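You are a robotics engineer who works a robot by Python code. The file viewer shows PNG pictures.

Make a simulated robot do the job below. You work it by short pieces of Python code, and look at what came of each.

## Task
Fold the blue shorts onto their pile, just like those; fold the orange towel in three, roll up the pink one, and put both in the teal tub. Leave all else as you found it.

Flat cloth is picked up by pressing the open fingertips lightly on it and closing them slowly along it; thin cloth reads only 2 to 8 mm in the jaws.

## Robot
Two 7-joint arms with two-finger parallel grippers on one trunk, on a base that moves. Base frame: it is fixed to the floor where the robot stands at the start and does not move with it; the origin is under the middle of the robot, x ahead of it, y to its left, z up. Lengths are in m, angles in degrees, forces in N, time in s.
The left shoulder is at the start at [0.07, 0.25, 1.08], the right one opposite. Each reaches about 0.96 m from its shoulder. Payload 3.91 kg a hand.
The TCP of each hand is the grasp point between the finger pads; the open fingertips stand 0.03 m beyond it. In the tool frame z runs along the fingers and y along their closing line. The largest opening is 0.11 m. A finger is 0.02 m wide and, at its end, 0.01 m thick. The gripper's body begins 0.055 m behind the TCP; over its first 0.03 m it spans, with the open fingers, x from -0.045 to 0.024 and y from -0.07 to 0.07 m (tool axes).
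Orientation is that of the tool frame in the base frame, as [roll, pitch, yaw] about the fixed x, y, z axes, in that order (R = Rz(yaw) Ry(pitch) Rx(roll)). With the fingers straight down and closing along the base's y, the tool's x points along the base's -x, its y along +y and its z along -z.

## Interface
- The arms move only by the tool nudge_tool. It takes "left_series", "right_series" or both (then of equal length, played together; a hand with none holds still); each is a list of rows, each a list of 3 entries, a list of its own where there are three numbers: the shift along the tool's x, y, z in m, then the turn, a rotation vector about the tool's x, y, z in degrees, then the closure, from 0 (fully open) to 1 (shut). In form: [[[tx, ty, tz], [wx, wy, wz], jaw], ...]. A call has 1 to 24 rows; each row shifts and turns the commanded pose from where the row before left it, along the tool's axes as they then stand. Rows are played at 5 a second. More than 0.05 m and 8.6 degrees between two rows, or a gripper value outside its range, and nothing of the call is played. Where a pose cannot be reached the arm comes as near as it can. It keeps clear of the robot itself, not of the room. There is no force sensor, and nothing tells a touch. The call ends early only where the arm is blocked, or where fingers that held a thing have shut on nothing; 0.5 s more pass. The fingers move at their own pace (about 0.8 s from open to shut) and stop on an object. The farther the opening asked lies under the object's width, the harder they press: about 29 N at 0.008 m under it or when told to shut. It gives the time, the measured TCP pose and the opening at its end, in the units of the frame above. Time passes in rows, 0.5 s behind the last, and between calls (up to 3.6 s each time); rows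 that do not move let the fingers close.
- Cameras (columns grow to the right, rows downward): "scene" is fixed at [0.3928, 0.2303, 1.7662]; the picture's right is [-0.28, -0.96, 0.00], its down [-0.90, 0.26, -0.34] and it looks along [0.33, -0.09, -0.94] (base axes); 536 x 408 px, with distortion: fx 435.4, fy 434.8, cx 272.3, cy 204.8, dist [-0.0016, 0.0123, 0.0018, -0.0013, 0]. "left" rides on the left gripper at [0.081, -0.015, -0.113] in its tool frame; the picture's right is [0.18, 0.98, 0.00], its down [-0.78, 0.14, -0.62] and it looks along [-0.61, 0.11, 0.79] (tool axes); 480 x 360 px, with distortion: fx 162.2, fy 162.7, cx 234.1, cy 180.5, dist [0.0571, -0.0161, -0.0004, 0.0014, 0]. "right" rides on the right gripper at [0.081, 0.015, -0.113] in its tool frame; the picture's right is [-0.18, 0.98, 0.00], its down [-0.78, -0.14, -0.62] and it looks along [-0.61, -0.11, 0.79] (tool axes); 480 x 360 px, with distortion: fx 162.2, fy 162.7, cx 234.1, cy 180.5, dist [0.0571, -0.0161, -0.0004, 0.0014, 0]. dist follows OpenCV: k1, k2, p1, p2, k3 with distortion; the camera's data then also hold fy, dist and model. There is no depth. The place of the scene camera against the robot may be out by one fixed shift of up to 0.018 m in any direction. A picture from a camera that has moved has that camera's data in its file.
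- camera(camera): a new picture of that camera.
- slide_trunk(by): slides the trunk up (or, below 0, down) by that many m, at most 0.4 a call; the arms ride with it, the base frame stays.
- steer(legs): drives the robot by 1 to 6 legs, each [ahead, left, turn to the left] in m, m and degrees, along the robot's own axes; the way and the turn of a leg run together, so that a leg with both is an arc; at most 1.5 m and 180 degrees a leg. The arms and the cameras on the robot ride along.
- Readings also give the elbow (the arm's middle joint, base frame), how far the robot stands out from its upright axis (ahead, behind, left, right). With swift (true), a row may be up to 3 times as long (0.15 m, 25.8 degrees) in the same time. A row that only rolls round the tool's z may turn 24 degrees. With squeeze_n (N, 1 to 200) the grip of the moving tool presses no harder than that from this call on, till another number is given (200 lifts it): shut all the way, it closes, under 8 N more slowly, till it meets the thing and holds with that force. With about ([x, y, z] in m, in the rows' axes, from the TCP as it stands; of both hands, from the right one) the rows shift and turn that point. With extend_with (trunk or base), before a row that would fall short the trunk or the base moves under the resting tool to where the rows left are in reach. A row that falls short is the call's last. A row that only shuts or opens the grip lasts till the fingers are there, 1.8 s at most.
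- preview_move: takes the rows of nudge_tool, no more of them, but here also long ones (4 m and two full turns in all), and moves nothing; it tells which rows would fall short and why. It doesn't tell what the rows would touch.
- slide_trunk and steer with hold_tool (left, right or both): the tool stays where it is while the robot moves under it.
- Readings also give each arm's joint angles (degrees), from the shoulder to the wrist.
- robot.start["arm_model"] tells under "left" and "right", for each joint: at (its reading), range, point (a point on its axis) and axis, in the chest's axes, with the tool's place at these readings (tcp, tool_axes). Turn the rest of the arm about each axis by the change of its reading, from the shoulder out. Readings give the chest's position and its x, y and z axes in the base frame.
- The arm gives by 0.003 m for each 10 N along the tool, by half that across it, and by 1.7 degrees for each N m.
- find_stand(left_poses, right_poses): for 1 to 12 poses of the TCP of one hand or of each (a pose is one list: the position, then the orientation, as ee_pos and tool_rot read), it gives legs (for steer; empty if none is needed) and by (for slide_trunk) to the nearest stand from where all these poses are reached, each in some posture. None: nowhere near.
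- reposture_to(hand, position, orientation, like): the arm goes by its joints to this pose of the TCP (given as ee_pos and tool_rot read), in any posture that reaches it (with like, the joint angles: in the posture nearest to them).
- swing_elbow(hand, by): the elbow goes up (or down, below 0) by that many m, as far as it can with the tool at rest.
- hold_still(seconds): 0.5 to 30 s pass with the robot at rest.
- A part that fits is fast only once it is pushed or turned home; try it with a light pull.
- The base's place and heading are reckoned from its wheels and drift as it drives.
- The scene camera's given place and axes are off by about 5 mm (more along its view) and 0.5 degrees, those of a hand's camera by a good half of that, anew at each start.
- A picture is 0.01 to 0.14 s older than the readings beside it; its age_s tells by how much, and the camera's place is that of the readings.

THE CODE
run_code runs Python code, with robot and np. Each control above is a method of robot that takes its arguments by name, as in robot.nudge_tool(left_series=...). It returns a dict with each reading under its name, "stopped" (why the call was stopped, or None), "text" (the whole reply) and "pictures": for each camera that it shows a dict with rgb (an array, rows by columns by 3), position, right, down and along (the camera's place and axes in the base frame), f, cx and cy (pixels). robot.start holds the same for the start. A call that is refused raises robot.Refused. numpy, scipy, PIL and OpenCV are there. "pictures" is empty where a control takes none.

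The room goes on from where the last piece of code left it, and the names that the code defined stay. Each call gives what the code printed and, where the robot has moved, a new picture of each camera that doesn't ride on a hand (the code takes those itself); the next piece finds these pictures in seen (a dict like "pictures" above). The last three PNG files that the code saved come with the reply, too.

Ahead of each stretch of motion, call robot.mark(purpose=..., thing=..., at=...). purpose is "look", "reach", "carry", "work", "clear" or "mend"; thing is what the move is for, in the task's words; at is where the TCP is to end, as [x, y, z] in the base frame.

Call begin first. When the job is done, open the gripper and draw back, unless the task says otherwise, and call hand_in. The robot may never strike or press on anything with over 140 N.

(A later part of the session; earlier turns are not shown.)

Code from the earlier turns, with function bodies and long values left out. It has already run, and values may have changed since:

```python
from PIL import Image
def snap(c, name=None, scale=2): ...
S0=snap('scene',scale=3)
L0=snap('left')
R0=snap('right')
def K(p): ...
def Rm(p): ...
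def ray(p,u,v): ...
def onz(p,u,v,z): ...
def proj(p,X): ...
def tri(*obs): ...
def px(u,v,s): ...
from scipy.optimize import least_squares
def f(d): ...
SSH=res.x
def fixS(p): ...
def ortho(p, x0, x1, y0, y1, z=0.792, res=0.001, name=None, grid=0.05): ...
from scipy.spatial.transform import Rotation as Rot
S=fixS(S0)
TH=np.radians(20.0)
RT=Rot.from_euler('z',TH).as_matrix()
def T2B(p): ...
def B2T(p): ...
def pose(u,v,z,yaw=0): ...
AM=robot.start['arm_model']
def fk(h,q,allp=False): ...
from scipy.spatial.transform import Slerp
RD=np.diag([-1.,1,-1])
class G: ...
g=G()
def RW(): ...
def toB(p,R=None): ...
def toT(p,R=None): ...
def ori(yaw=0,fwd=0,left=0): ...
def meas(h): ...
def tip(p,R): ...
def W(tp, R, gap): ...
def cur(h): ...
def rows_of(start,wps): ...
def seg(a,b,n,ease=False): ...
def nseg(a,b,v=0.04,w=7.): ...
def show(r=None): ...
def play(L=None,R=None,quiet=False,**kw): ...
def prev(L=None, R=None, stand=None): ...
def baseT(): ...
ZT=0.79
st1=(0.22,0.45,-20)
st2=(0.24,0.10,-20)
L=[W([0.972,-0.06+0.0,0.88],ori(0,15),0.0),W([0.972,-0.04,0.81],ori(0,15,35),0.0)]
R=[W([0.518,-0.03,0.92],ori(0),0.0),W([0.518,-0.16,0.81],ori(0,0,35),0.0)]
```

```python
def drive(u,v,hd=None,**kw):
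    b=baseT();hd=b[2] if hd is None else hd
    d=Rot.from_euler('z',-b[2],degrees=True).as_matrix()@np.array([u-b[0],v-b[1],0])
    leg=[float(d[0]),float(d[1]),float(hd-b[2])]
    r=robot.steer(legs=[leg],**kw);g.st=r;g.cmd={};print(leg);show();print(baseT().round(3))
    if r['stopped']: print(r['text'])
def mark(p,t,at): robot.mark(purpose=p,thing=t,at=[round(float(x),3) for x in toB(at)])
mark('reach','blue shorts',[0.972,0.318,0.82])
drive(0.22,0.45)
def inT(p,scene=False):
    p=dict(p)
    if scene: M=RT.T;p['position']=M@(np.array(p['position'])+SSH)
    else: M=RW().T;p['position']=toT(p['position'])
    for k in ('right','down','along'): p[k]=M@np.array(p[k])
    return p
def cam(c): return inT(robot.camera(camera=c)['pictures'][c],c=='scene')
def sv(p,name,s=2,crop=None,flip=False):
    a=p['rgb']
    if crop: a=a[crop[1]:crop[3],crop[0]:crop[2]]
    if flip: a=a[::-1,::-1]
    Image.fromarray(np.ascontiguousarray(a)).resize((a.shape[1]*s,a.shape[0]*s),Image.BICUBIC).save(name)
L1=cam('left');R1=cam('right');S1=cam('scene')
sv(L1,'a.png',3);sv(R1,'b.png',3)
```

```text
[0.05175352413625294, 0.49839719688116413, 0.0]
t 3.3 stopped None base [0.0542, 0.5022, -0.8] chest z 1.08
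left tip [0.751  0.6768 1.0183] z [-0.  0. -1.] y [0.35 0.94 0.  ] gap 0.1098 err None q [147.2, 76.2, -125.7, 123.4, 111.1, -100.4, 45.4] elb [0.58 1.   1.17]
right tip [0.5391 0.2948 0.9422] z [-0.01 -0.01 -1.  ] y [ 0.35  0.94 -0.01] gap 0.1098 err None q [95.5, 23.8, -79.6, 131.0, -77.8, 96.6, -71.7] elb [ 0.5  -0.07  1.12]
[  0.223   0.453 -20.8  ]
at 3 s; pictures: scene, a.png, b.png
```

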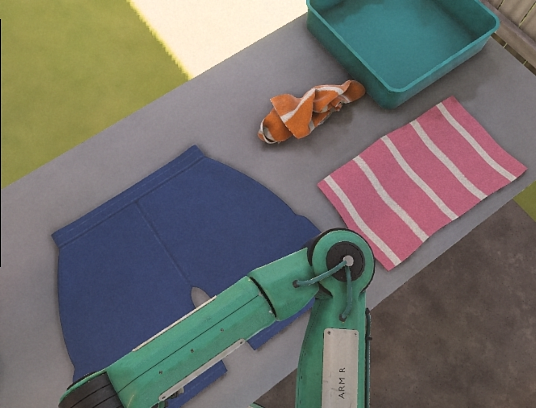

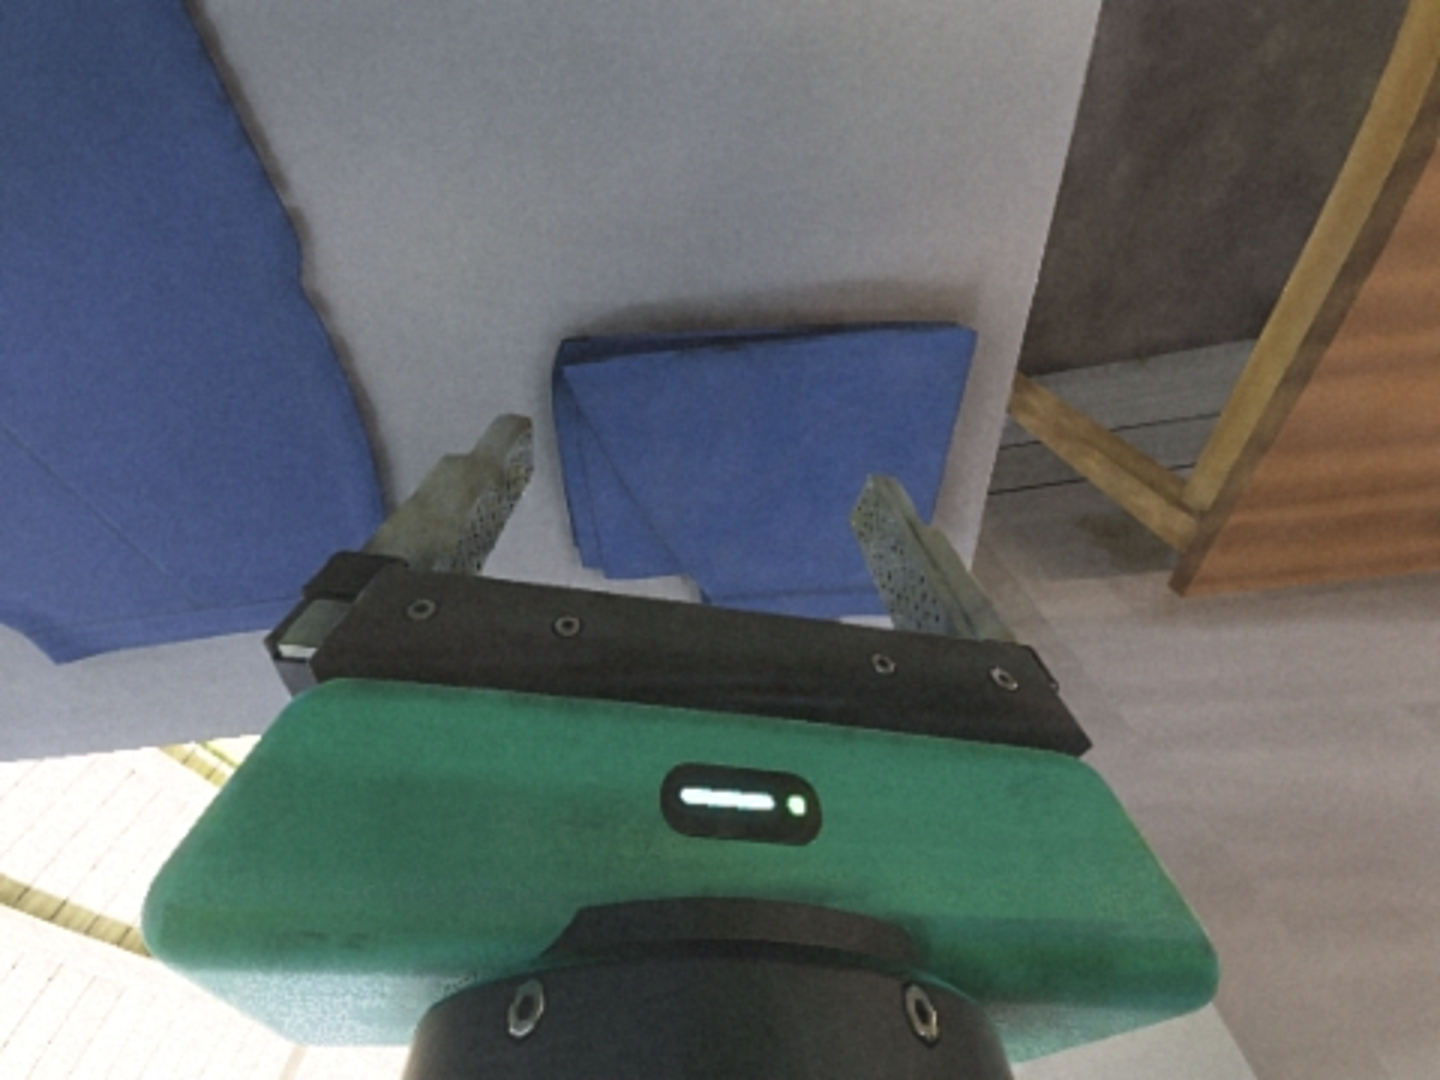

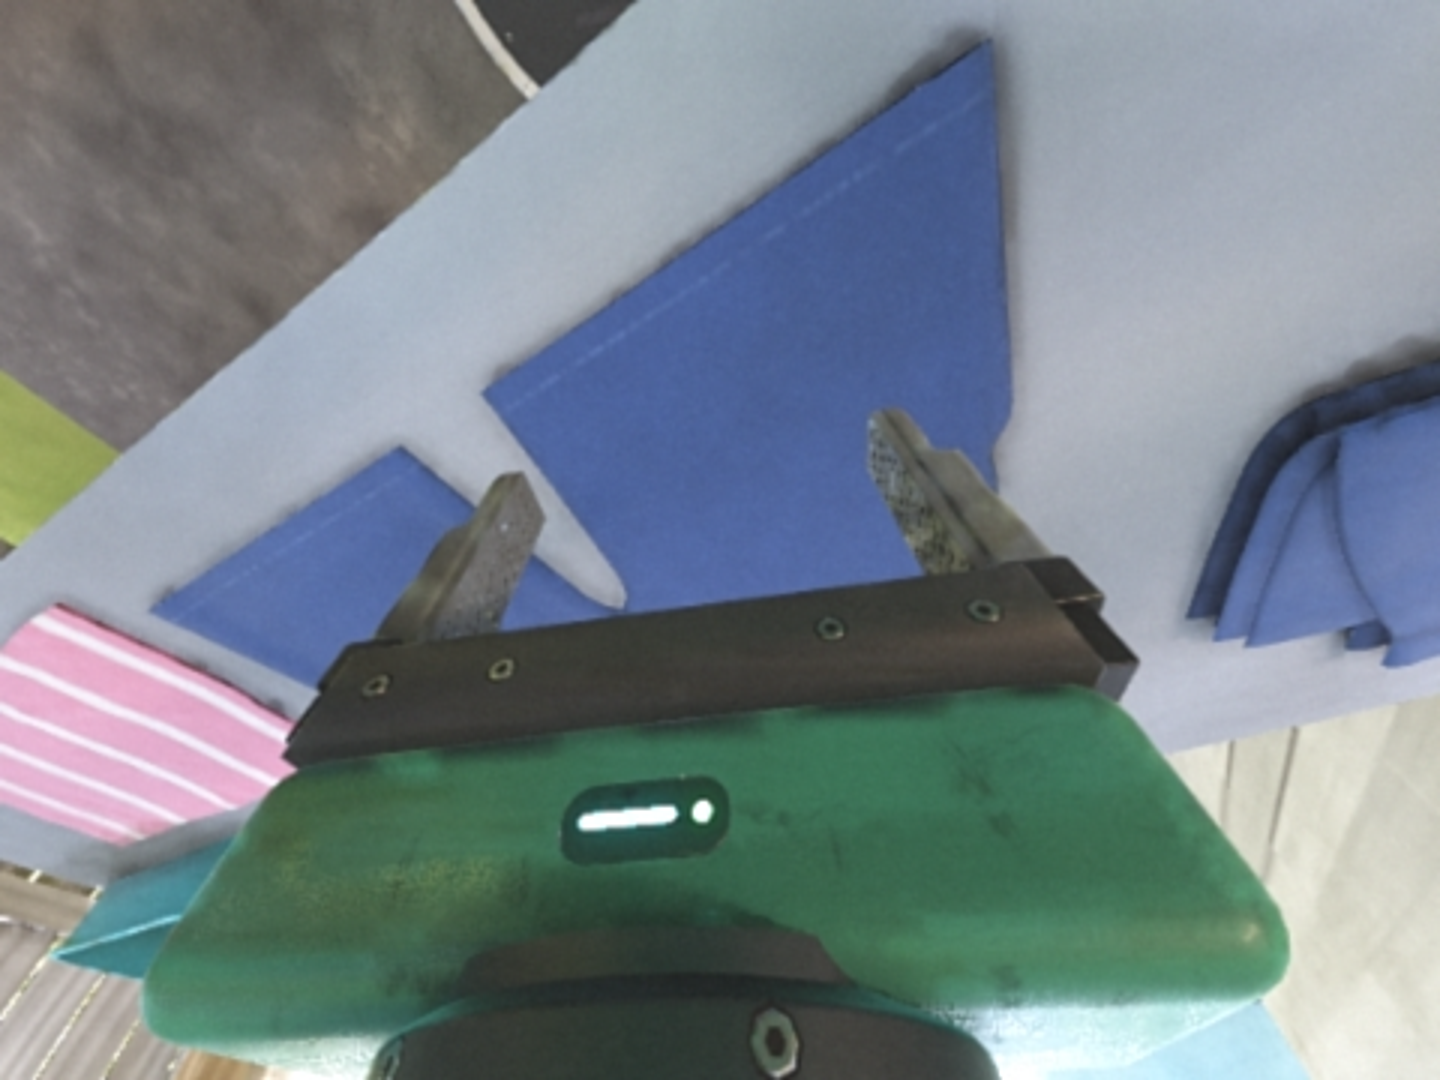

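```python
L0t=inT(L0);R0t=inT(R0);S0t=inT(S0,True)
for n,a in dict(hlo=(990,40),hli=(483,392),hri=(401,447),hro=(150,610),cr=(622,608),p2=(57,603)).items():
    print(n,onz(R1,*px(*a,3),0.792).round(4))
print('wr',onz(L1,*px(58,663,3),0.792).round(4))
print('hlo tri',tri((R1,*px(990,40,3)),(L0t,*px(722,127,2))))
print('hli tri',tri((R1,*px(483,392,3)),(R0t,*px(942,208,2))))
def L0c(u,v): return (479-(u+.5)/8+.5,269-(v+.5)/8+.5)
print('leg1',tri((L1,*px(605,578,3)),(R1,*px(1247,646,3))),tri((L1,*px(605,578,3)),(L0t,*L0c(1010,353))))
print('leg2',tri((L1,*px(583,568,3)),(R1,*px(1215,641,3))))
print('foldcorner',tri((L1,*px(565,368,3)),(R1,*px(1340,432,3))),tri((L1,*px(565,368,3)),(L0t,*L0c(740,735))))
print('waist',tri((R1,*px(1384,665,3)),(L0t,*L0c(822,257))))
ortho(L1,0.6,1.2,0.4,1.1,z=0.83,res=0.0006,name='a.png');
ortho(L0t,0.6,1.2,0.4,1.1,z=0.83,res=0.0006,name='b.png');
sv(R1,'c.png',10,(385,110,480,230),True)
```

```text
hlo [0.4994 0.4531 0.792 ]
hli [0.4961 0.161  0.792 ]
hri [0.4958 0.0869 0.792 ]
hro [ 0.4927 -0.216   0.792 ]
cr [0.6902 0.1215 0.792 ]
p2 [ 0.4503 -0.2722  0.792 ]
wr [ 0.9945 -0.0979  0.792 ]
hlo tri (array([0.49398049, 0.43551016, 0.83703298]), [0.0008, 0.0008])
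hli tri (array([0.49270709, 0.16705028, 0.79896564]), [0.0031, 0.0031])
leg1 (array([0.96161768, 0.54538728, 0.81237859]), [0.0014, 0.0014]) (array([0.95050801, 0.55067652, 0.8240225 ]), [0.0024, 0.0024])
leg2 (array([0.94898514, 0.52703484, 0.80871814]), [0.0012, 0.0012])
foldcorner (array([0.76556309, 0.57758532, 0.81515973]), [0.002, 0.002]) (array([0.76179138, 0.58062961, 0.82206833]), [0.0038, 0.0038])
waist (array([0.98445455, 0.61204203, 0.84380984]), [0.0055, 0.0055])
at 3 s; pictures: a.png, b.png, c.png
```

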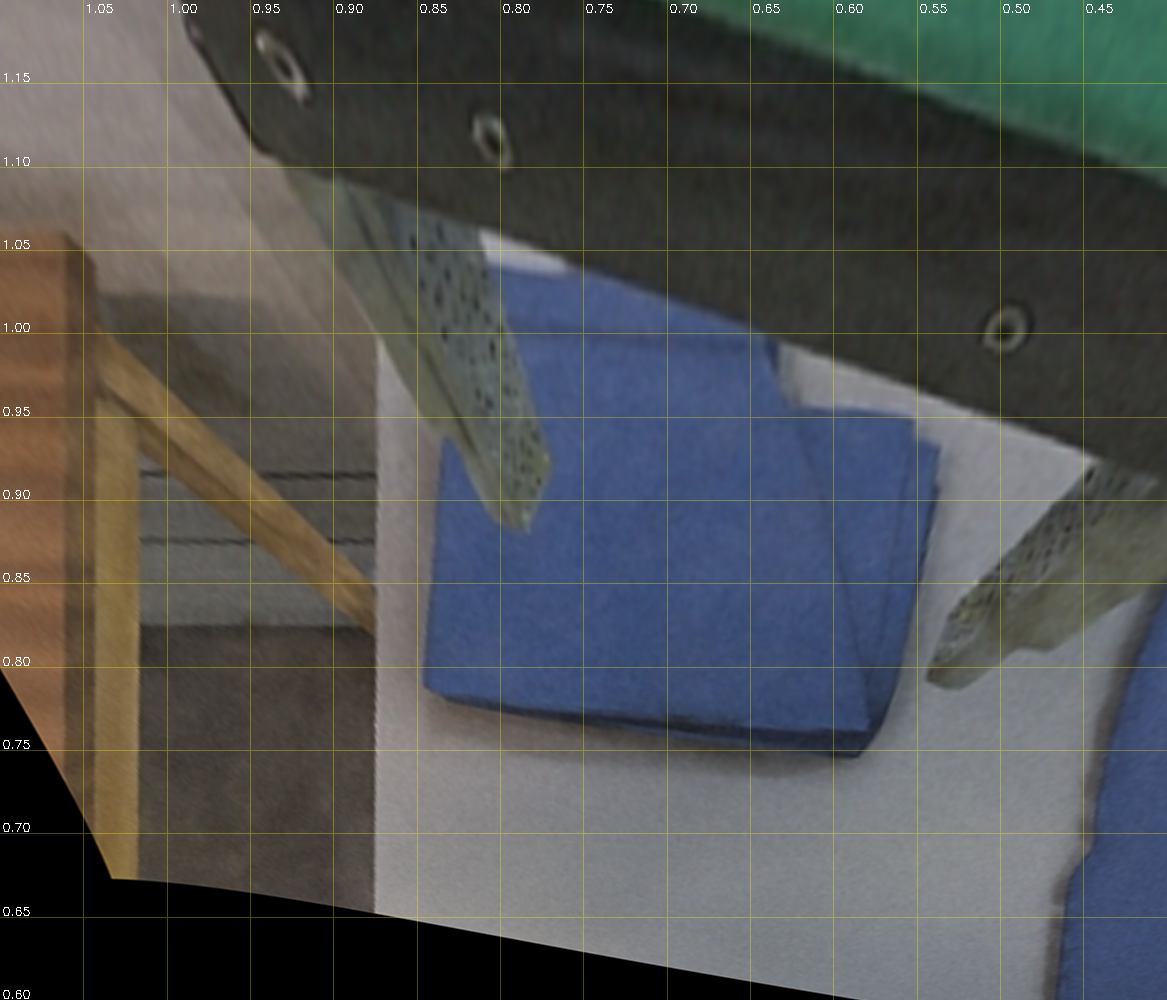

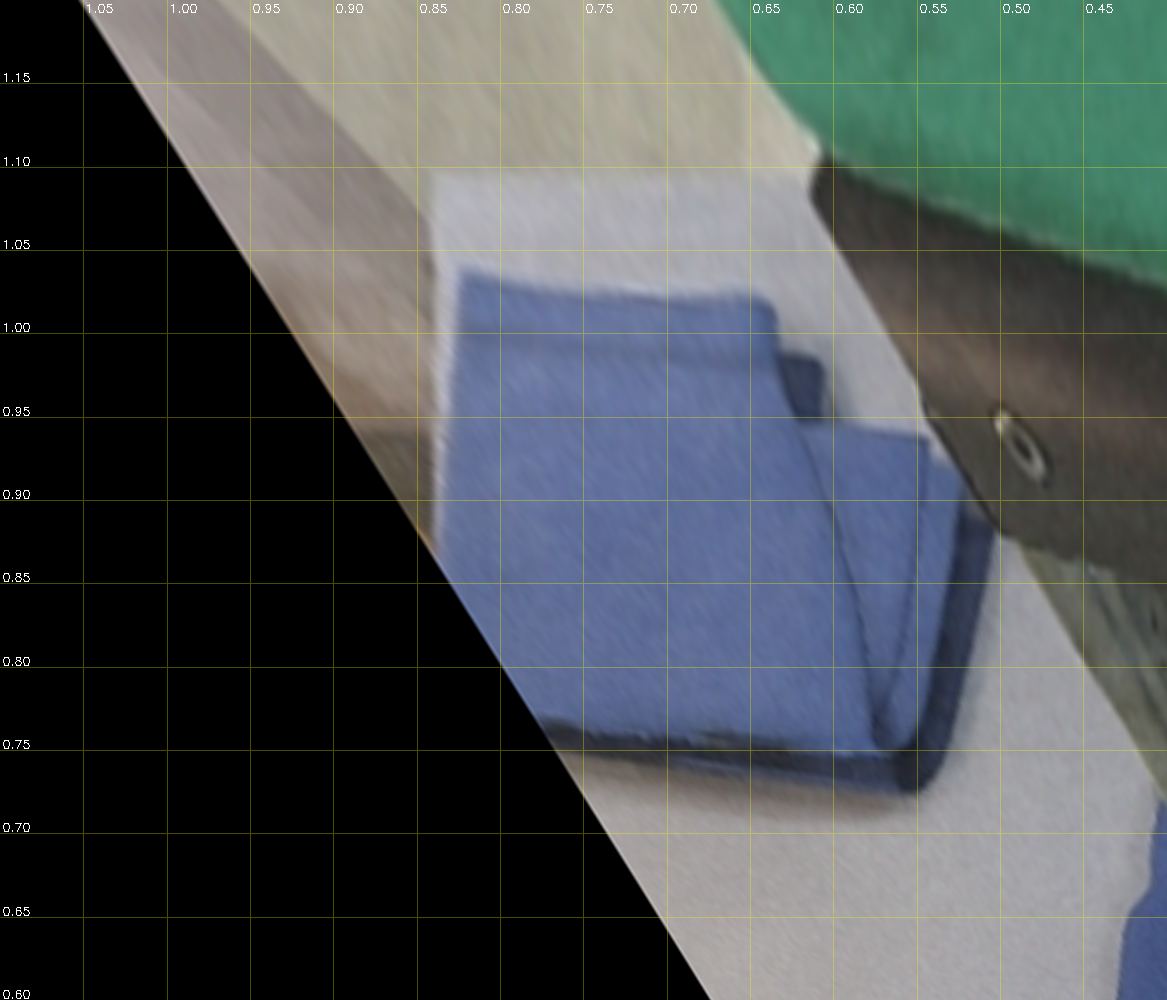

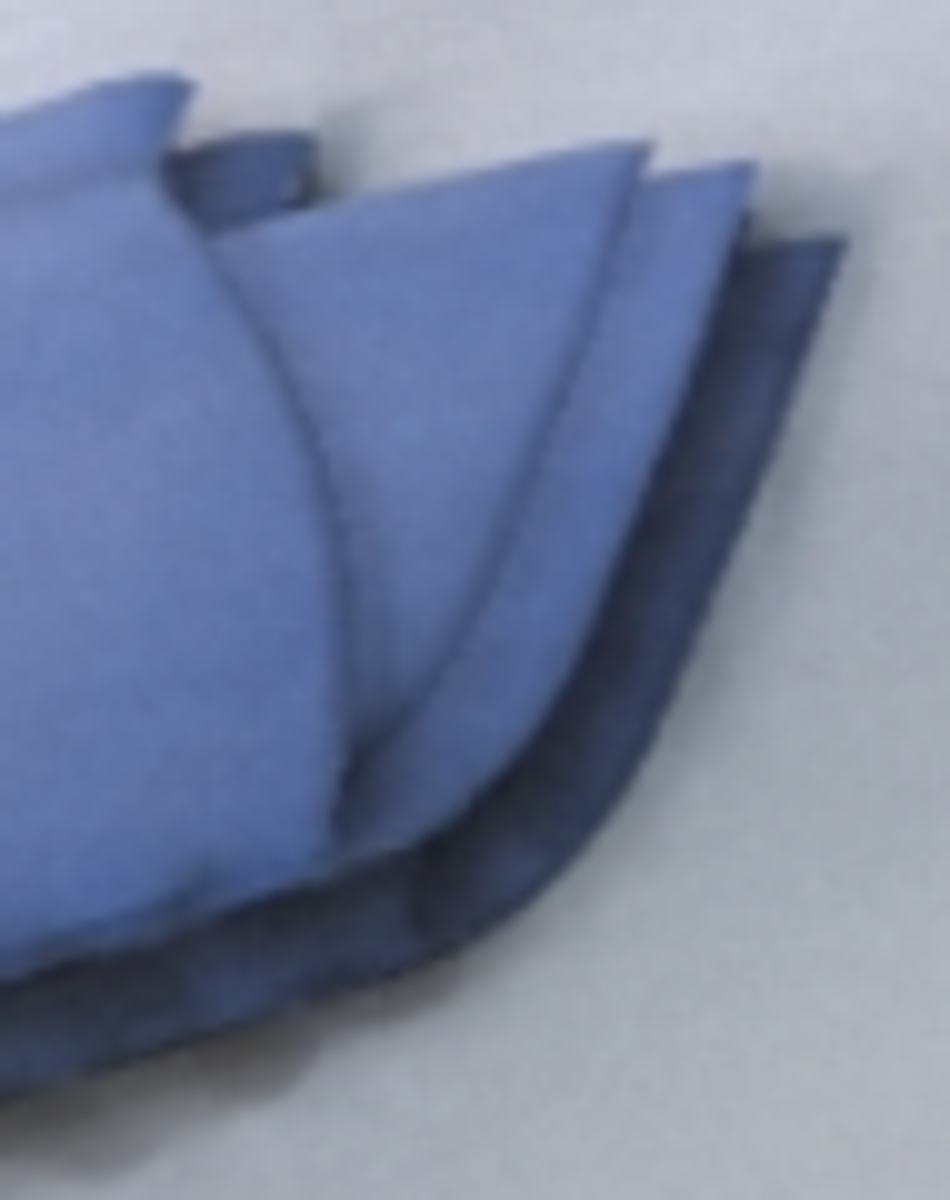

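```python
def both(a,b,v=0.04,w=7.,n=None):
    A,B=cur('left'),cur('right');n=n or max(nseg(A,a,v,w),nseg(B,b,v,w))
    return seg(A,a,n,True),seg(B,b,n,True)
mark('reach','blue shorts',[0.972,0.312,0.82])
L,R=both(W([0.968,0.312,0.85],ori(0,8),0.05),W([0.518,0.428,0.85],ori(0),0.05),0.036)
play(L,R)
L2=cam('left');R2=cam('right');S2=cam('scene')
sv(L2,'a.png',3);sv(R2,'b.png',3)
```

```text
t 6.9 stopped None base [0.0542, 0.5021, -0.8] chest z 1.0807
left tip [0.9674 0.3111 0.8506] z [ 0.14 -0.   -0.99] y [ 0.  1. -0.] gap 0.0502 err [-0.0006 -0.0008  0.0006] q [106.0, 17.3, -120.9, 70.0, 106.4, -68.5, 67.7] elb [0.77 0.63 1.18]
right tip [0.5173 0.4268 0.8508] z [ 0. -0. -1.] y [ 0.  1. -0.] gap 0.0502 err [-0.0007 -0.0012  0.0008] q [88.1, 1.3, -90.4, 125.9, -92.0, 91.0, -75.9] elb [0.58 0.06 1.07]
at 7 s; pictures: scene, a.png, b.png
```

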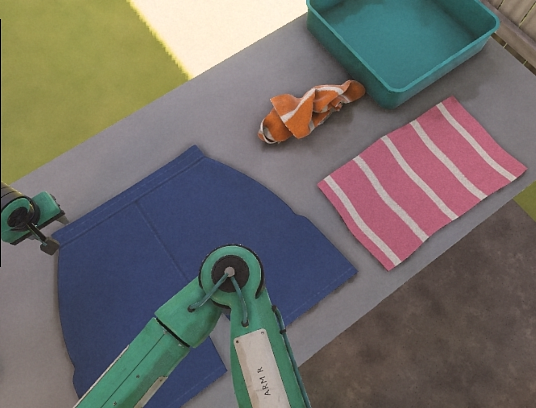

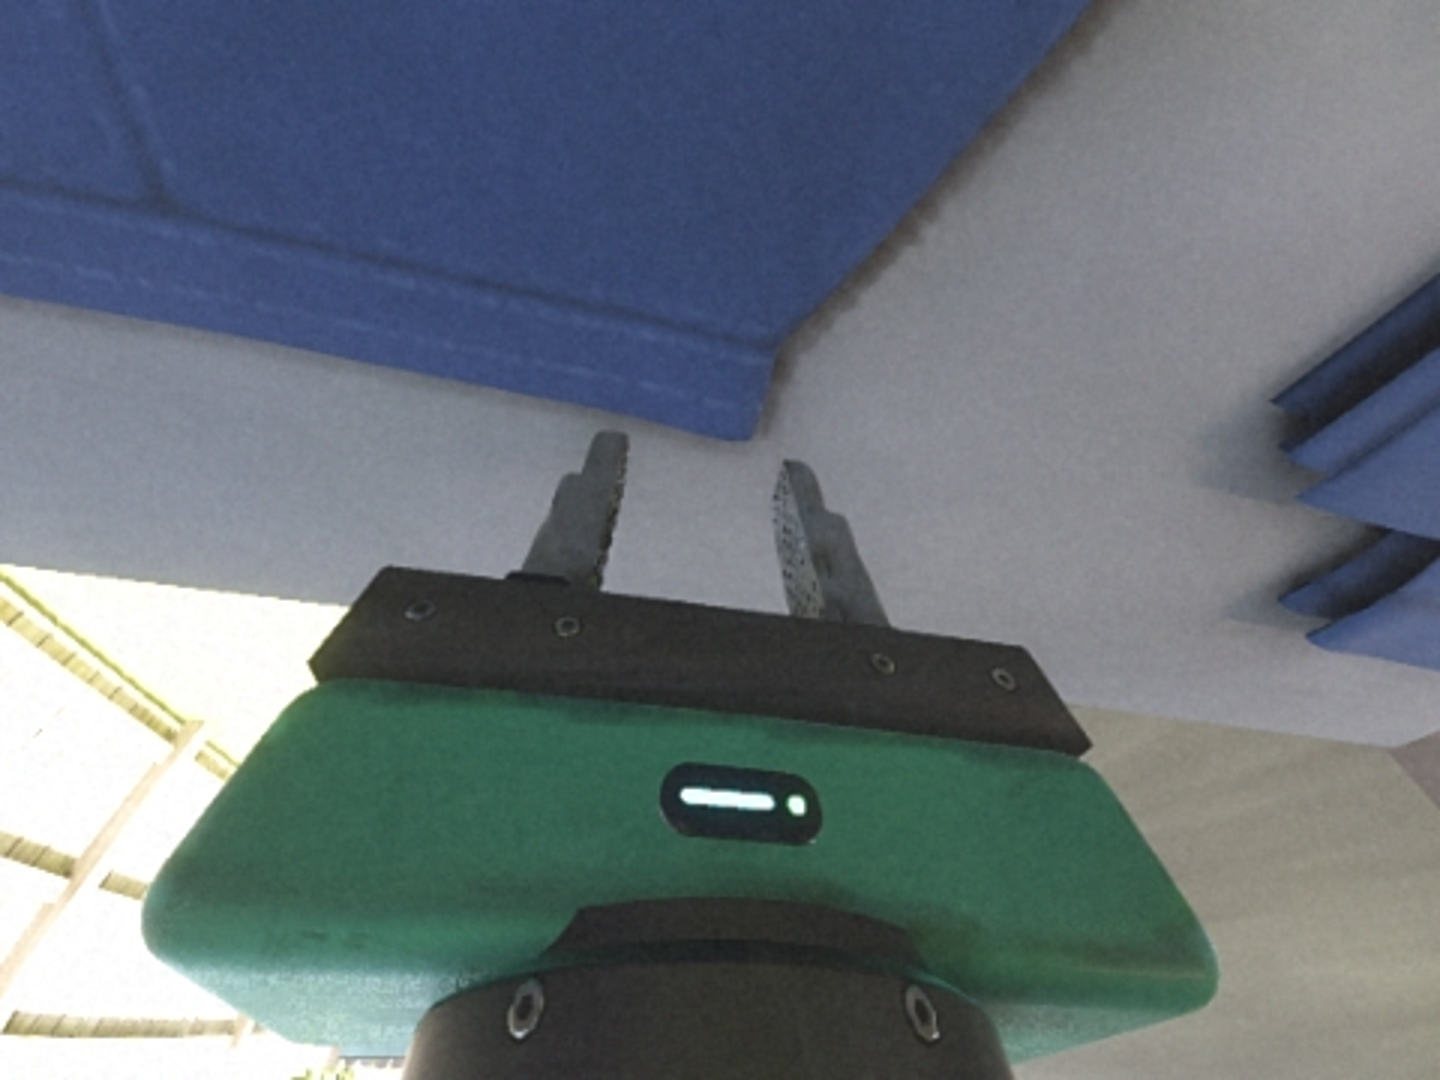

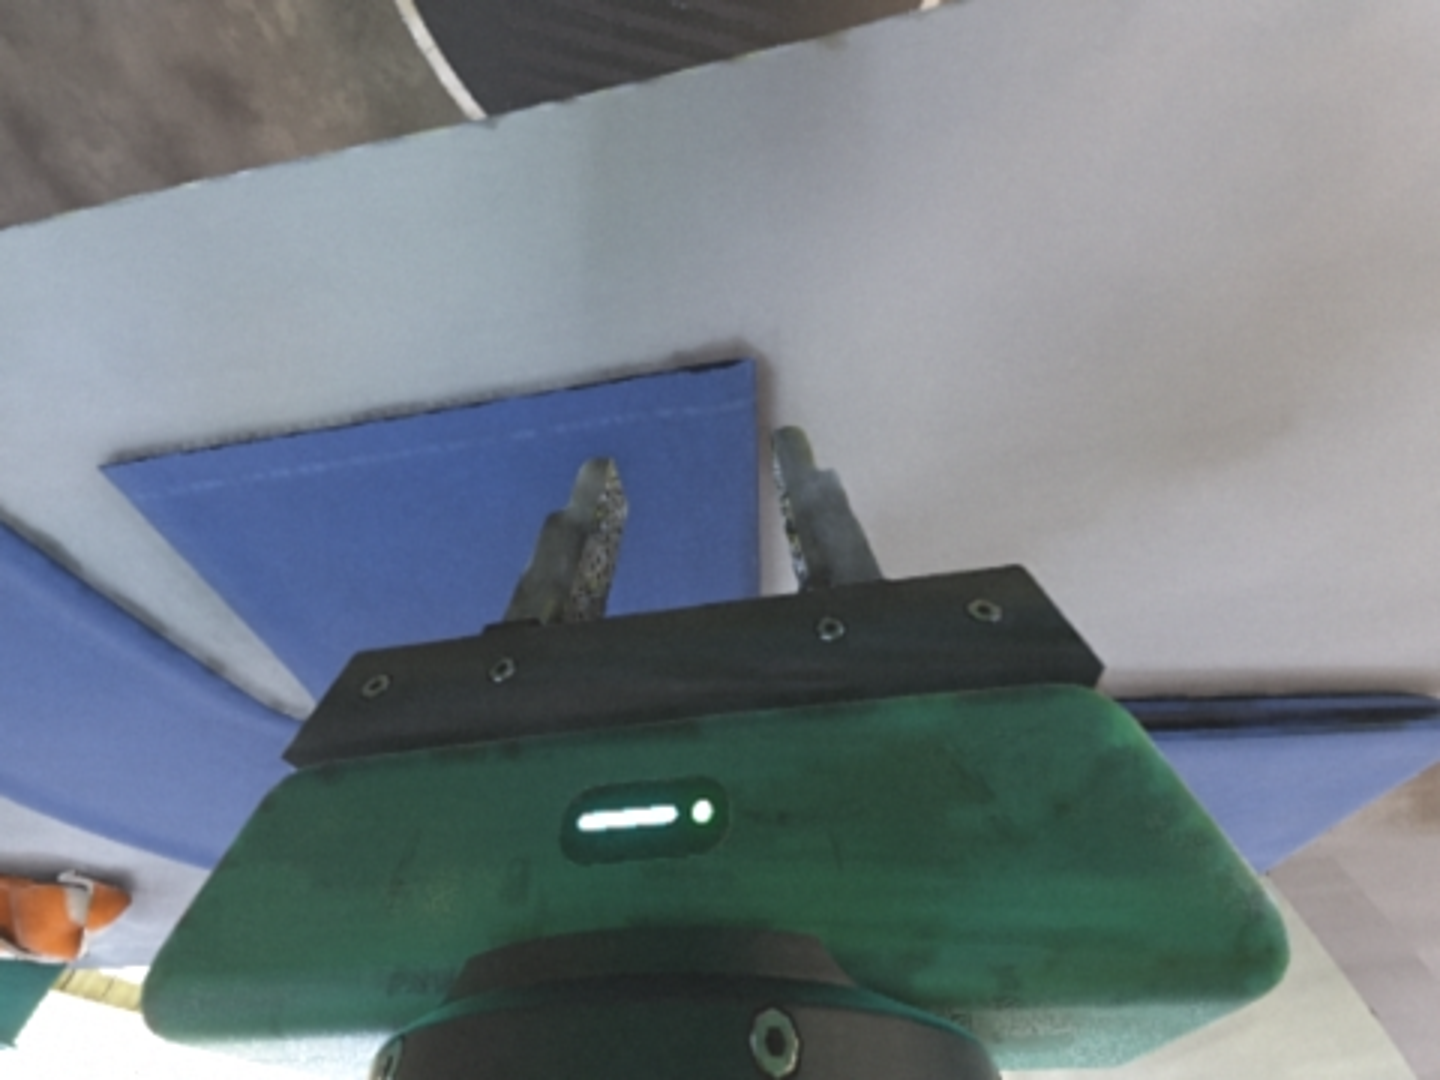

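```python
S0r=dict(S0t); S0r['position']=RT.T@np.array(S0['position'])
views={'S':(S0r,'S',0,3,dict(wl=(154,707),wr=(586,435),hro=(1073,815),hri=(767,1050),cr=(587,860),hli=(682,1110),p1=(953,553),p2=(1168,812),sw=(409,603),wbl=(179,745))),
'L0':(L0t,'L',0,2,dict(hro=(87,243),hri=(345,200),cr=(424,347),hli=(412,188),hlo=(722,127),p2=(5,213),p1=(183,399))),
'R0':(R0t,'R',0,2,dict(hro=(529,380),hri=(836,254),cr=(856,382),hli=(942,208),p2=(470,375))),
'R1':(R1,'R',1,3,dict(hlo=(990,40),hli=(483,392),hri=(401,447),hro=(150,610),cr=(622,608),p2=(57,603))),
'L1':(L1,'L',1,3,dict(wr=(58,663))),
'L2':(L2,'L',1,3,dict(wl=(752,440),sw=(163,205),wbl=(776,347))),
'R2':(R2,'R',1,3,dict(hlo=(754,359),hli=(100,467)))}
names=['wl','wr','hro','hri','cr','hli','hlo','p1','p2','sw','wbl']
P0=np.array([[.99,.347],[.994,-.057],[.499,-.183],[.497,.104],[.688,.136],[.499,.176],[.5,.463],[.725,-.243],[.458,-.244],[.955,.14],[.955,.345]])
def adj(p,d6):
    p=dict(p);M=Rm(p);M2=Rot.from_rotvec(d6[3:]).as_matrix()@M
    p['position']=p['position']+M.T@d6[:3];p['right'],p['down'],p['along']=M2;return p
def unpack(x): return x[:22].reshape(11,2),x[22],dict(S=x[23:29],L=x[29:35],R=x[35:41]),x[41:44],x[44:44+18].reshape(6,3),x[62:73]
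def res_(x):
    P,z,C,od,arm,dz=unpack(x);r=[];i=0
    for k,(p,c,o,s,ob) in views.items():
        p=adj(p,C[c])
        if c!='S': p['position']=p['position']+arm[i];i+=1
        X=np.array([[*P[names.index(n)],z+dz[names.index(n)]] for n in ob])
        if o: X=(X-[.22,.45,0])@Rot.from_euler('z',od[2]).as_matrix().T+[.22+od[0],.45+od[1],0]
        r+=list(((proj(p,X)-[px(*a,s) for a in ob.values()])/0.6).ravel())
    r+=list(C['S'][:3]/0.012)+list(C['S'][3:]/0.006)
    for c in 'LR': r+=list(C[c][:3]/0.002)+list(C[c][3:]/0.004)
    r+=list(od/[0.01,0.01,0.01])+list(arm.ravel()/0.002)+list(dz/0.0015)
    return np.array(r)
x0=np.r_[P0.ravel(),0.795,np.zeros(50)]
sol=least_squares(res_,x0);P,z,C,od,arm,dz=unpack(sol.x)
cov=np.linalg.inv(sol.jac.T@sol.jac)
print('z',z,np.sqrt(cov[22,22]),'cost',sol.cost);print(dict(zip(names,P.round(4).tolist())));print({k:v.round(4) for k,v in C.items()},od.round(4),arm.round(4),dz.round(4))
for p,c,ob in ((L2,'L',dict(wl=(752,440),wbl=(776,347))),(R2,'R',dict(hlo=(754,359)))):
    for n,a in ob.items(): print(n,onz(adj(p,C[c]),*px(*a,3),z).round(4))
```

```text
z 0.8005031267892041 0.002465593708196338 cost 14.051003853146964
{'wl': [0.9809, 0.3421], 'wr': [0.9816, -0.0548], 'hro': [0.4953, -0.1771], 'hri': [0.4955, 0.1053], 'cr': [0.6838, 0.1368], 'hli': [0.4957, 0.1753], 'hlo': [0.4967, 0.4571], 'p1': [0.7167, -0.2358], 'p2': [0.4558, -0.2346], 'sw': [0.9379, 0.1408], 'wbl': [0.9406, 0.3403]}
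{'S': array([-0.006 ,  0.0031, -0.0078,  0.0007,  0.0037, -0.0035]), 'L': array([-0.001 , -0.0002, -0.0003, -0.0035, -0.0017,  0.0006]), 'R': array([ 0.0009, -0.0001,  0.0002, -0.0012, -0.0067, -0.0058])} [ 0.0035 -0.0026 -0.0094] [[-0.0004 -0.0013  0.0015]
 [ 0.0006  0.001   0.0017]
 [ 0.0001 -0.0006 -0.0016]
 [ 0.      0.001  -0.0021]
 [ 0.     -0.0006  0.0006]
 [-0.0003  0.0003 -0.0004]] [ 0.0001  0.0011  0.0012  0.0003 -0.0015 -0.0005 -0.      0.0001 -0.0003
 -0.0005  0.    ]
wl [0.9834 0.3328 0.8005]
wbl [0.9427 0.3314 0.8005]
hlo [0.5006 0.4517 0.8005]
at 7 s; pictures: none, as the robot has not moved
```

```python
CAL={k:v.copy() for k,v in C.items()}
def cam(c):
    p=dict(robot.camera(camera=c)['pictures'][c])
    if c=='scene':
        M=RT.T;p['position']=M@np.array(p['position'])
    else: M=RW().T;p['position']=toT(p['position'])
    for k in ('right','down','along'): p[k]=M@np.array(p[k])
    return adj(p,CAL[c[0].upper()])
def reframe(d,dy,c):
    # present-frame coords X' = Rz(dy)(X-c)+c+d, X being the true coords
    keep={h:toB(*g.cmd[h]) for h in g.cmd}
    c=np.array([c[0],c[1],0]);d=np.array([d[0],d[1],0]);Rz=Rot.from_euler('z',dy).as_matrix()
    g.dp=g.dp+RW()@(c+d-Rz@c);g.dyaw+=dy
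    g.cmd={h:toT(*keep[h]) for h in keep}
reframe(od[:2],od[2],(.22,.45))
ZC=0.800
L,R=both(W([0.964,0.310,0.803],ori(0),0.046),W([0.514,0.423,0.803],ori(0),0.046),n=3)
L+=seg(L[-1],W([0.964,0.310,0.796],ori(0),0.046),2);R+=seg(R[-1],W([0.514,0.423,0.796],ori(0),0.046),2)
play(L,R)
L3=cam('left');R3=cam('right')
sv(L3,'a.png',6,(150,90,320,220));sv(R3,'b.png',6,(150,90,320,220))
```

```text
t 8.3 stopped None base [0.0542, 0.5021, -0.8] chest z 1.081
left tip [0.963  0.3099 0.8018] z [ 0.  0. -1.] y [-0.  1.  0.] gap 0.0445 err [-0.001  -0.0001  0.0058] q [98.3, 14.2, -117.8, 59.8, 110.5, -72.4, 60.6] elb [0.77 0.61 1.13]
right tip [0.5124 0.4212 0.8002] z [ 0.01 -0.   -1.  ] y [-0.  1. -0.] gap 0.0445 err [-0.0017 -0.0017  0.0042] q [84.2, 3.2, -96.7, 126.4, -99.3, 88.1, -76.4] elb [0.58 0.06 1.04]
at 8 s; pictures: scene, a.png, b.png
```

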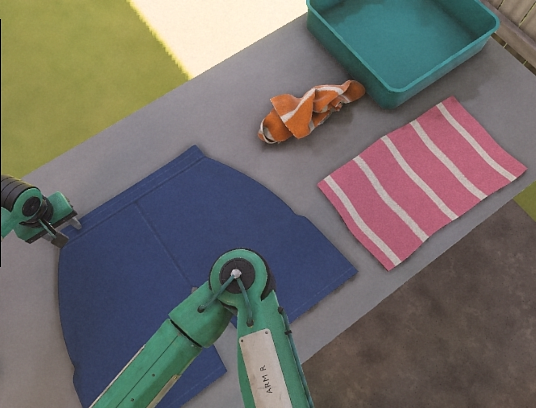

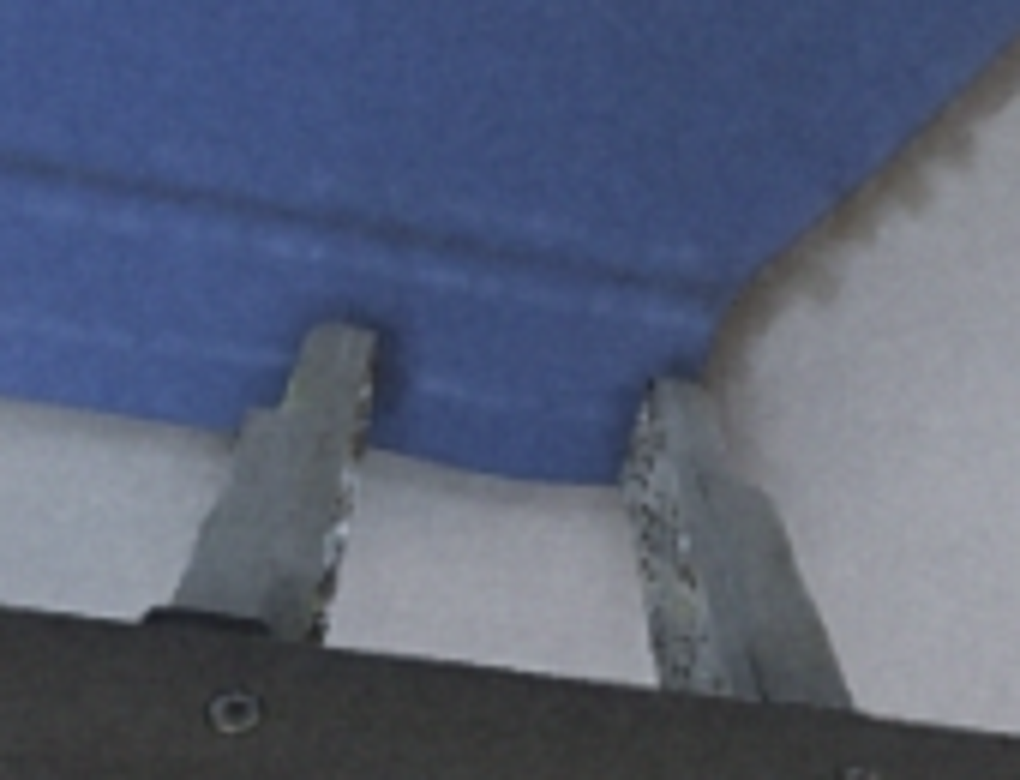

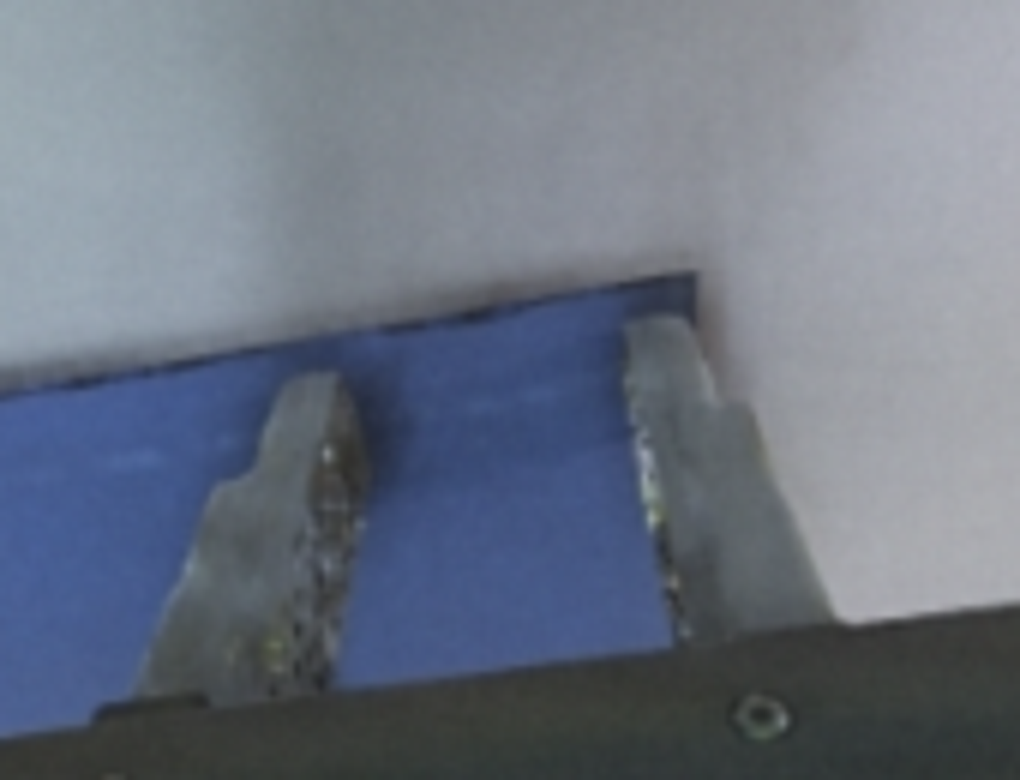

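```python
L=[W([0.964,0.310,0.7992],ori(0),0.040)];R=[W([0.514,0.423,0.7978],ori(0),0.040)]
L+=seg(L[-1],W([0.964,0.296,0.7992],ori(0),0.0),6);R+=seg(R[-1],W([0.514,0.409,0.7978],ori(0),0.0),6)
L+=[L[-1]];R+=[R[-1]]
play(L,R)
L3=cam('left');R3=cam('right')
sv(L3,'a.png',6,(150,90,320,220));sv(R3,'b.png',6,(150,90,320,220))
```

```text
t 10.1 stopped None base [0.0542, 0.5021, -0.8] chest z 1.0796
left tip [0.9628 0.2968 0.8028] z [-0.01  0.   -1.  ] y [-0.  1.  0.] gap 0.0072 err [-0.0011  0.0007  0.0036] q [98.4, 12.1, -118.5, 57.3, 112.3, -72.8, 59.8] elb [0.77 0.59 1.13]
right tip [0.5134 0.4082 0.8003] z [ 0.01  0.   -1.  ] y [-0.  1. -0.] gap 0.008 err [-0.0008 -0.0008  0.0025] q [84.5, 5.3, -96.6, 127.7, -99.2, 87.9, -77.3] elb [0.57 0.04 1.04]
at 10 s; pictures: scene, a.png, b.png
```

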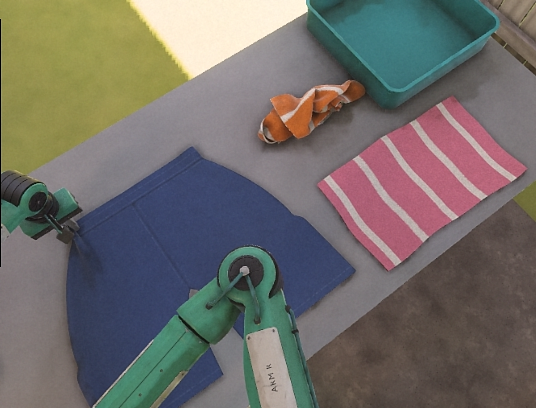

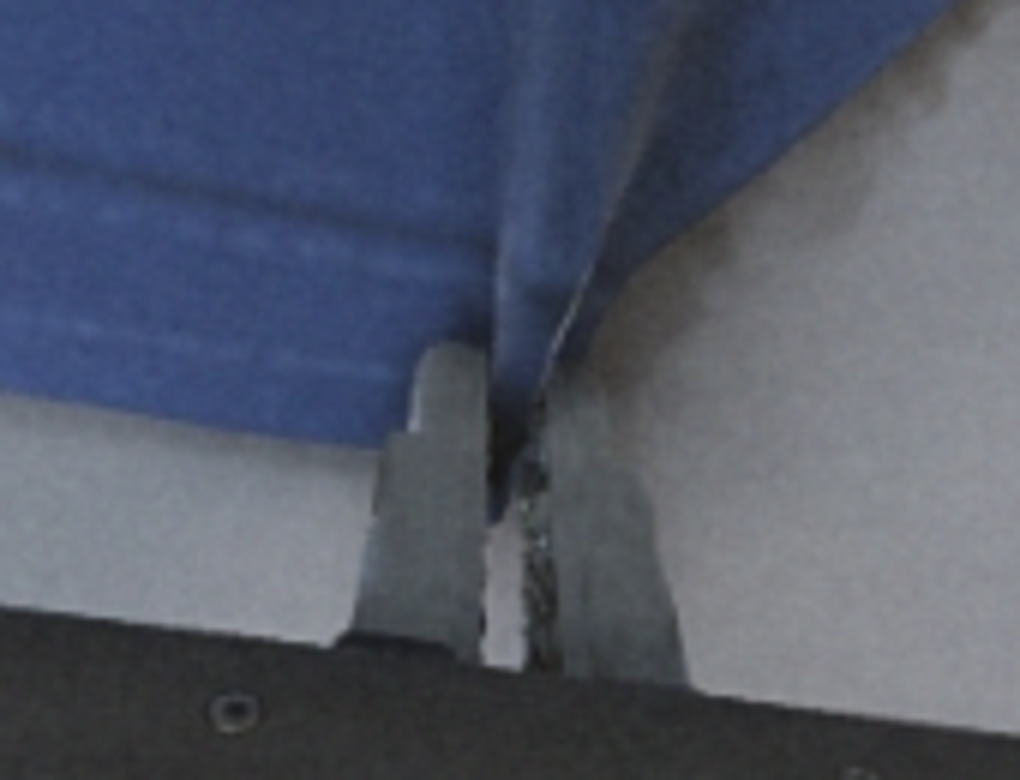

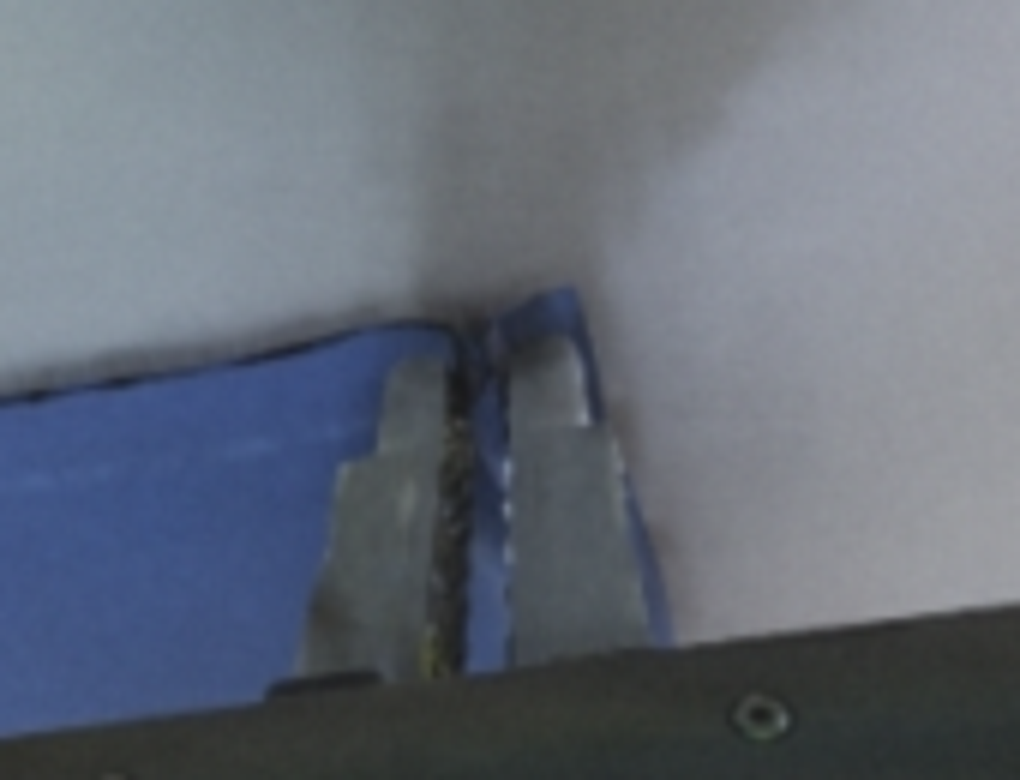

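```python
def spline(start,keys,ns):
    # smooth path through key waypoints; ns = rows per stretch
    from scipy.interpolate import PchipInterpolator
    K_=[start]+keys;t=np.r_[0,np.cumsum(ns)]
    f=PchipInterpolator(t,np.array([tip(k[0],k[1]) for k in K_]));sl=Slerp(t,Rot.from_matrix([k[1] for k in K_]))
    out=[]
    for i in range(1,t[-1]+1):
        R=sl(i).as_matrix();out.append((f(i)-0.03*R[:,2],R,float(np.interp(i,t,[k[2] for k in K_]))))
    return out
prev([W([0.964,0.02,0.88],ori(0,10,10),0),W([0.964,0.0,0.815],ori(0,20,35),0)],[W([0.514,0.04,0.96],ori(0,0,10),0),W([0.514,-0.115,0.815],ori(0,0,35),0)],(0.22,0.205,-20.3))
mark('work','blue shorts',[0.964,0.265,0.91])
L=spline(cur('left'),[W([0.964,0.288,0.84],ori(0,3,0),0),W([0.962,0.262,0.882],ori(0,10,8),0)],[3,5])
R=spline(cur('right'),[W([0.514,0.385,0.865],ori(0,0,0),0),W([0.516,0.28,0.955],ori(0,0,8),0)],[3,5])
play(L,R)
L3=cam('left');R3=cam('right')
sv(L3,'a.png',2);sv(R3,'b.png',2)
```

```text
every row is in reach
t 12.8 stopped None base [0.0542, 0.502, -0.8] chest z 1.0787
left tip [0.9606 0.2618 0.8825] z [ 0.17  0.14 -0.98] y [-0.    0.99  0.14] gap 0.0049 err [-0.0014 -0.0002  0.0005] q [106.5, 4.9, -121.2, 57.3, 107.8, -78.4, 66.2] elb [0.74 0.55 1.18]
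right tip [0.514  0.2789 0.9556] z [ 0.    0.14 -0.99] y [-0.    0.99  0.14] gap 0.0038 err [-0.0021 -0.0012  0.0006] q [93.4, 32.9, -74.0, 136.3, -74.6, 92.1, -95.0] elb [ 0.46 -0.11  1.11]
at 13 s; pictures: scene, a.png, b.png
```

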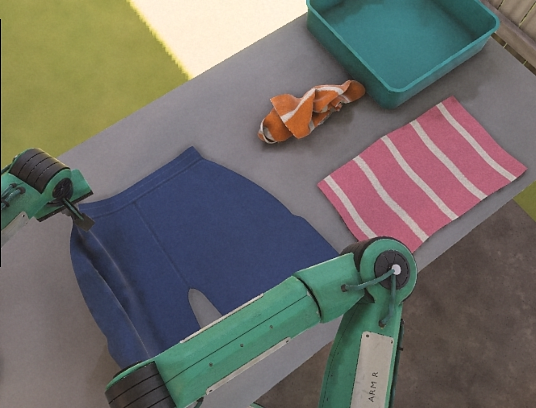

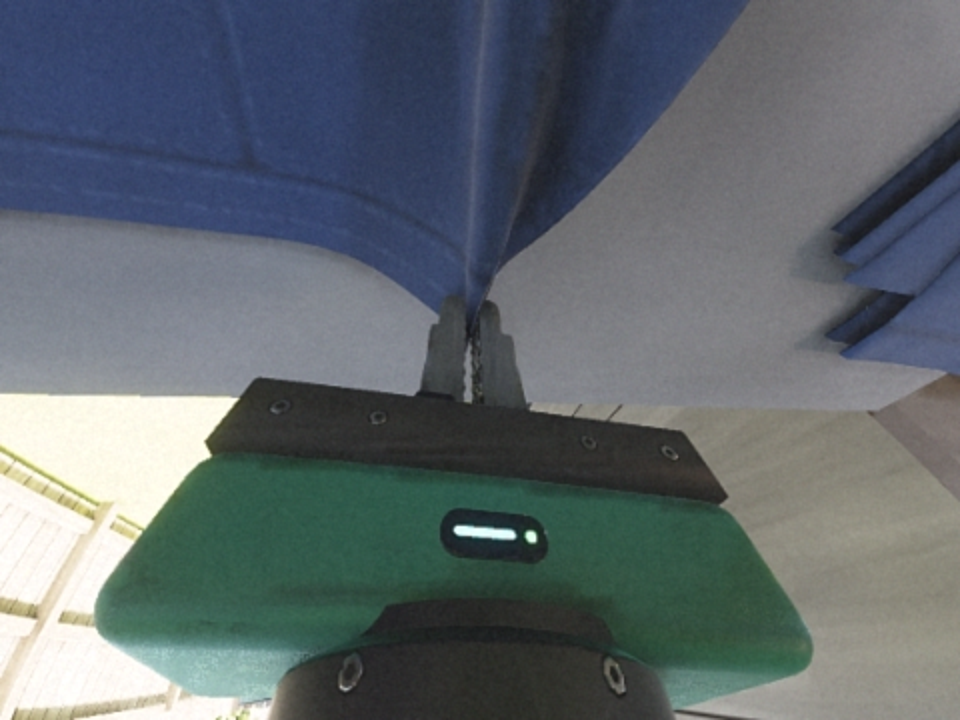

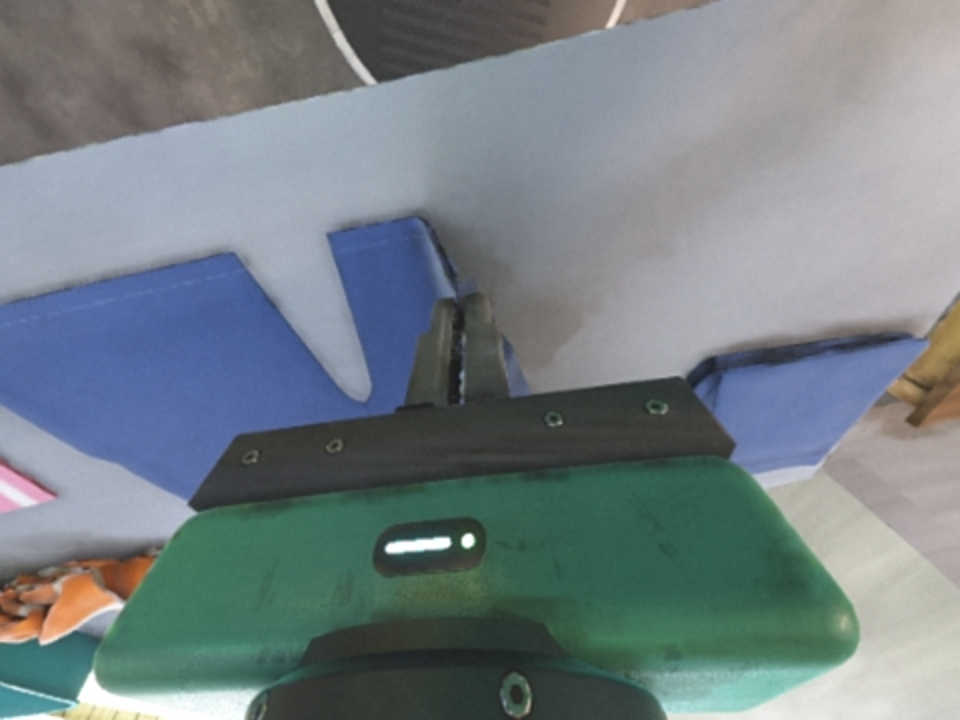

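```python
mark('work','blue shorts',[0.962,0.03,0.91])
b=baseT();drive(b[0]+0.002,b[1]-0.228)
L3=cam('left');R3=cam('right');S3=cam('scene')
sv(L3,'a.png',2);sv(R3,'b.png',2);ortho(S3,0.4,1.1,-0.3,0.5,z=0.8,name='c.png');
```

```text
[0.08083305181441318, -0.21319947873850065, 0.0]
t 15.2 stopped None base [0.1382, 0.2892, -0.9] chest z 1.0788
left tip [0.9646 0.0275 0.8824] z [ 0.17  0.14 -0.98] y [0.   0.99 0.14] gap 0.0049 err None q [106.4, 4.9, -121.2, 57.2, 107.8, -78.4, 66.2] elb [0.75 0.32 1.18]
right tip [0.5184 0.0462 0.9553] z [ 0.    0.14 -0.99] y [0.   0.99 0.14] gap 0.0038 err None q [93.4, 32.9, -74.0, 136.3, -74.7, 92.1, -95.0] elb [ 0.46 -0.34  1.1 ]
[  0.227   0.227 -20.361]
at 16 s; pictures: scene, a.png, b.png, c.png
```

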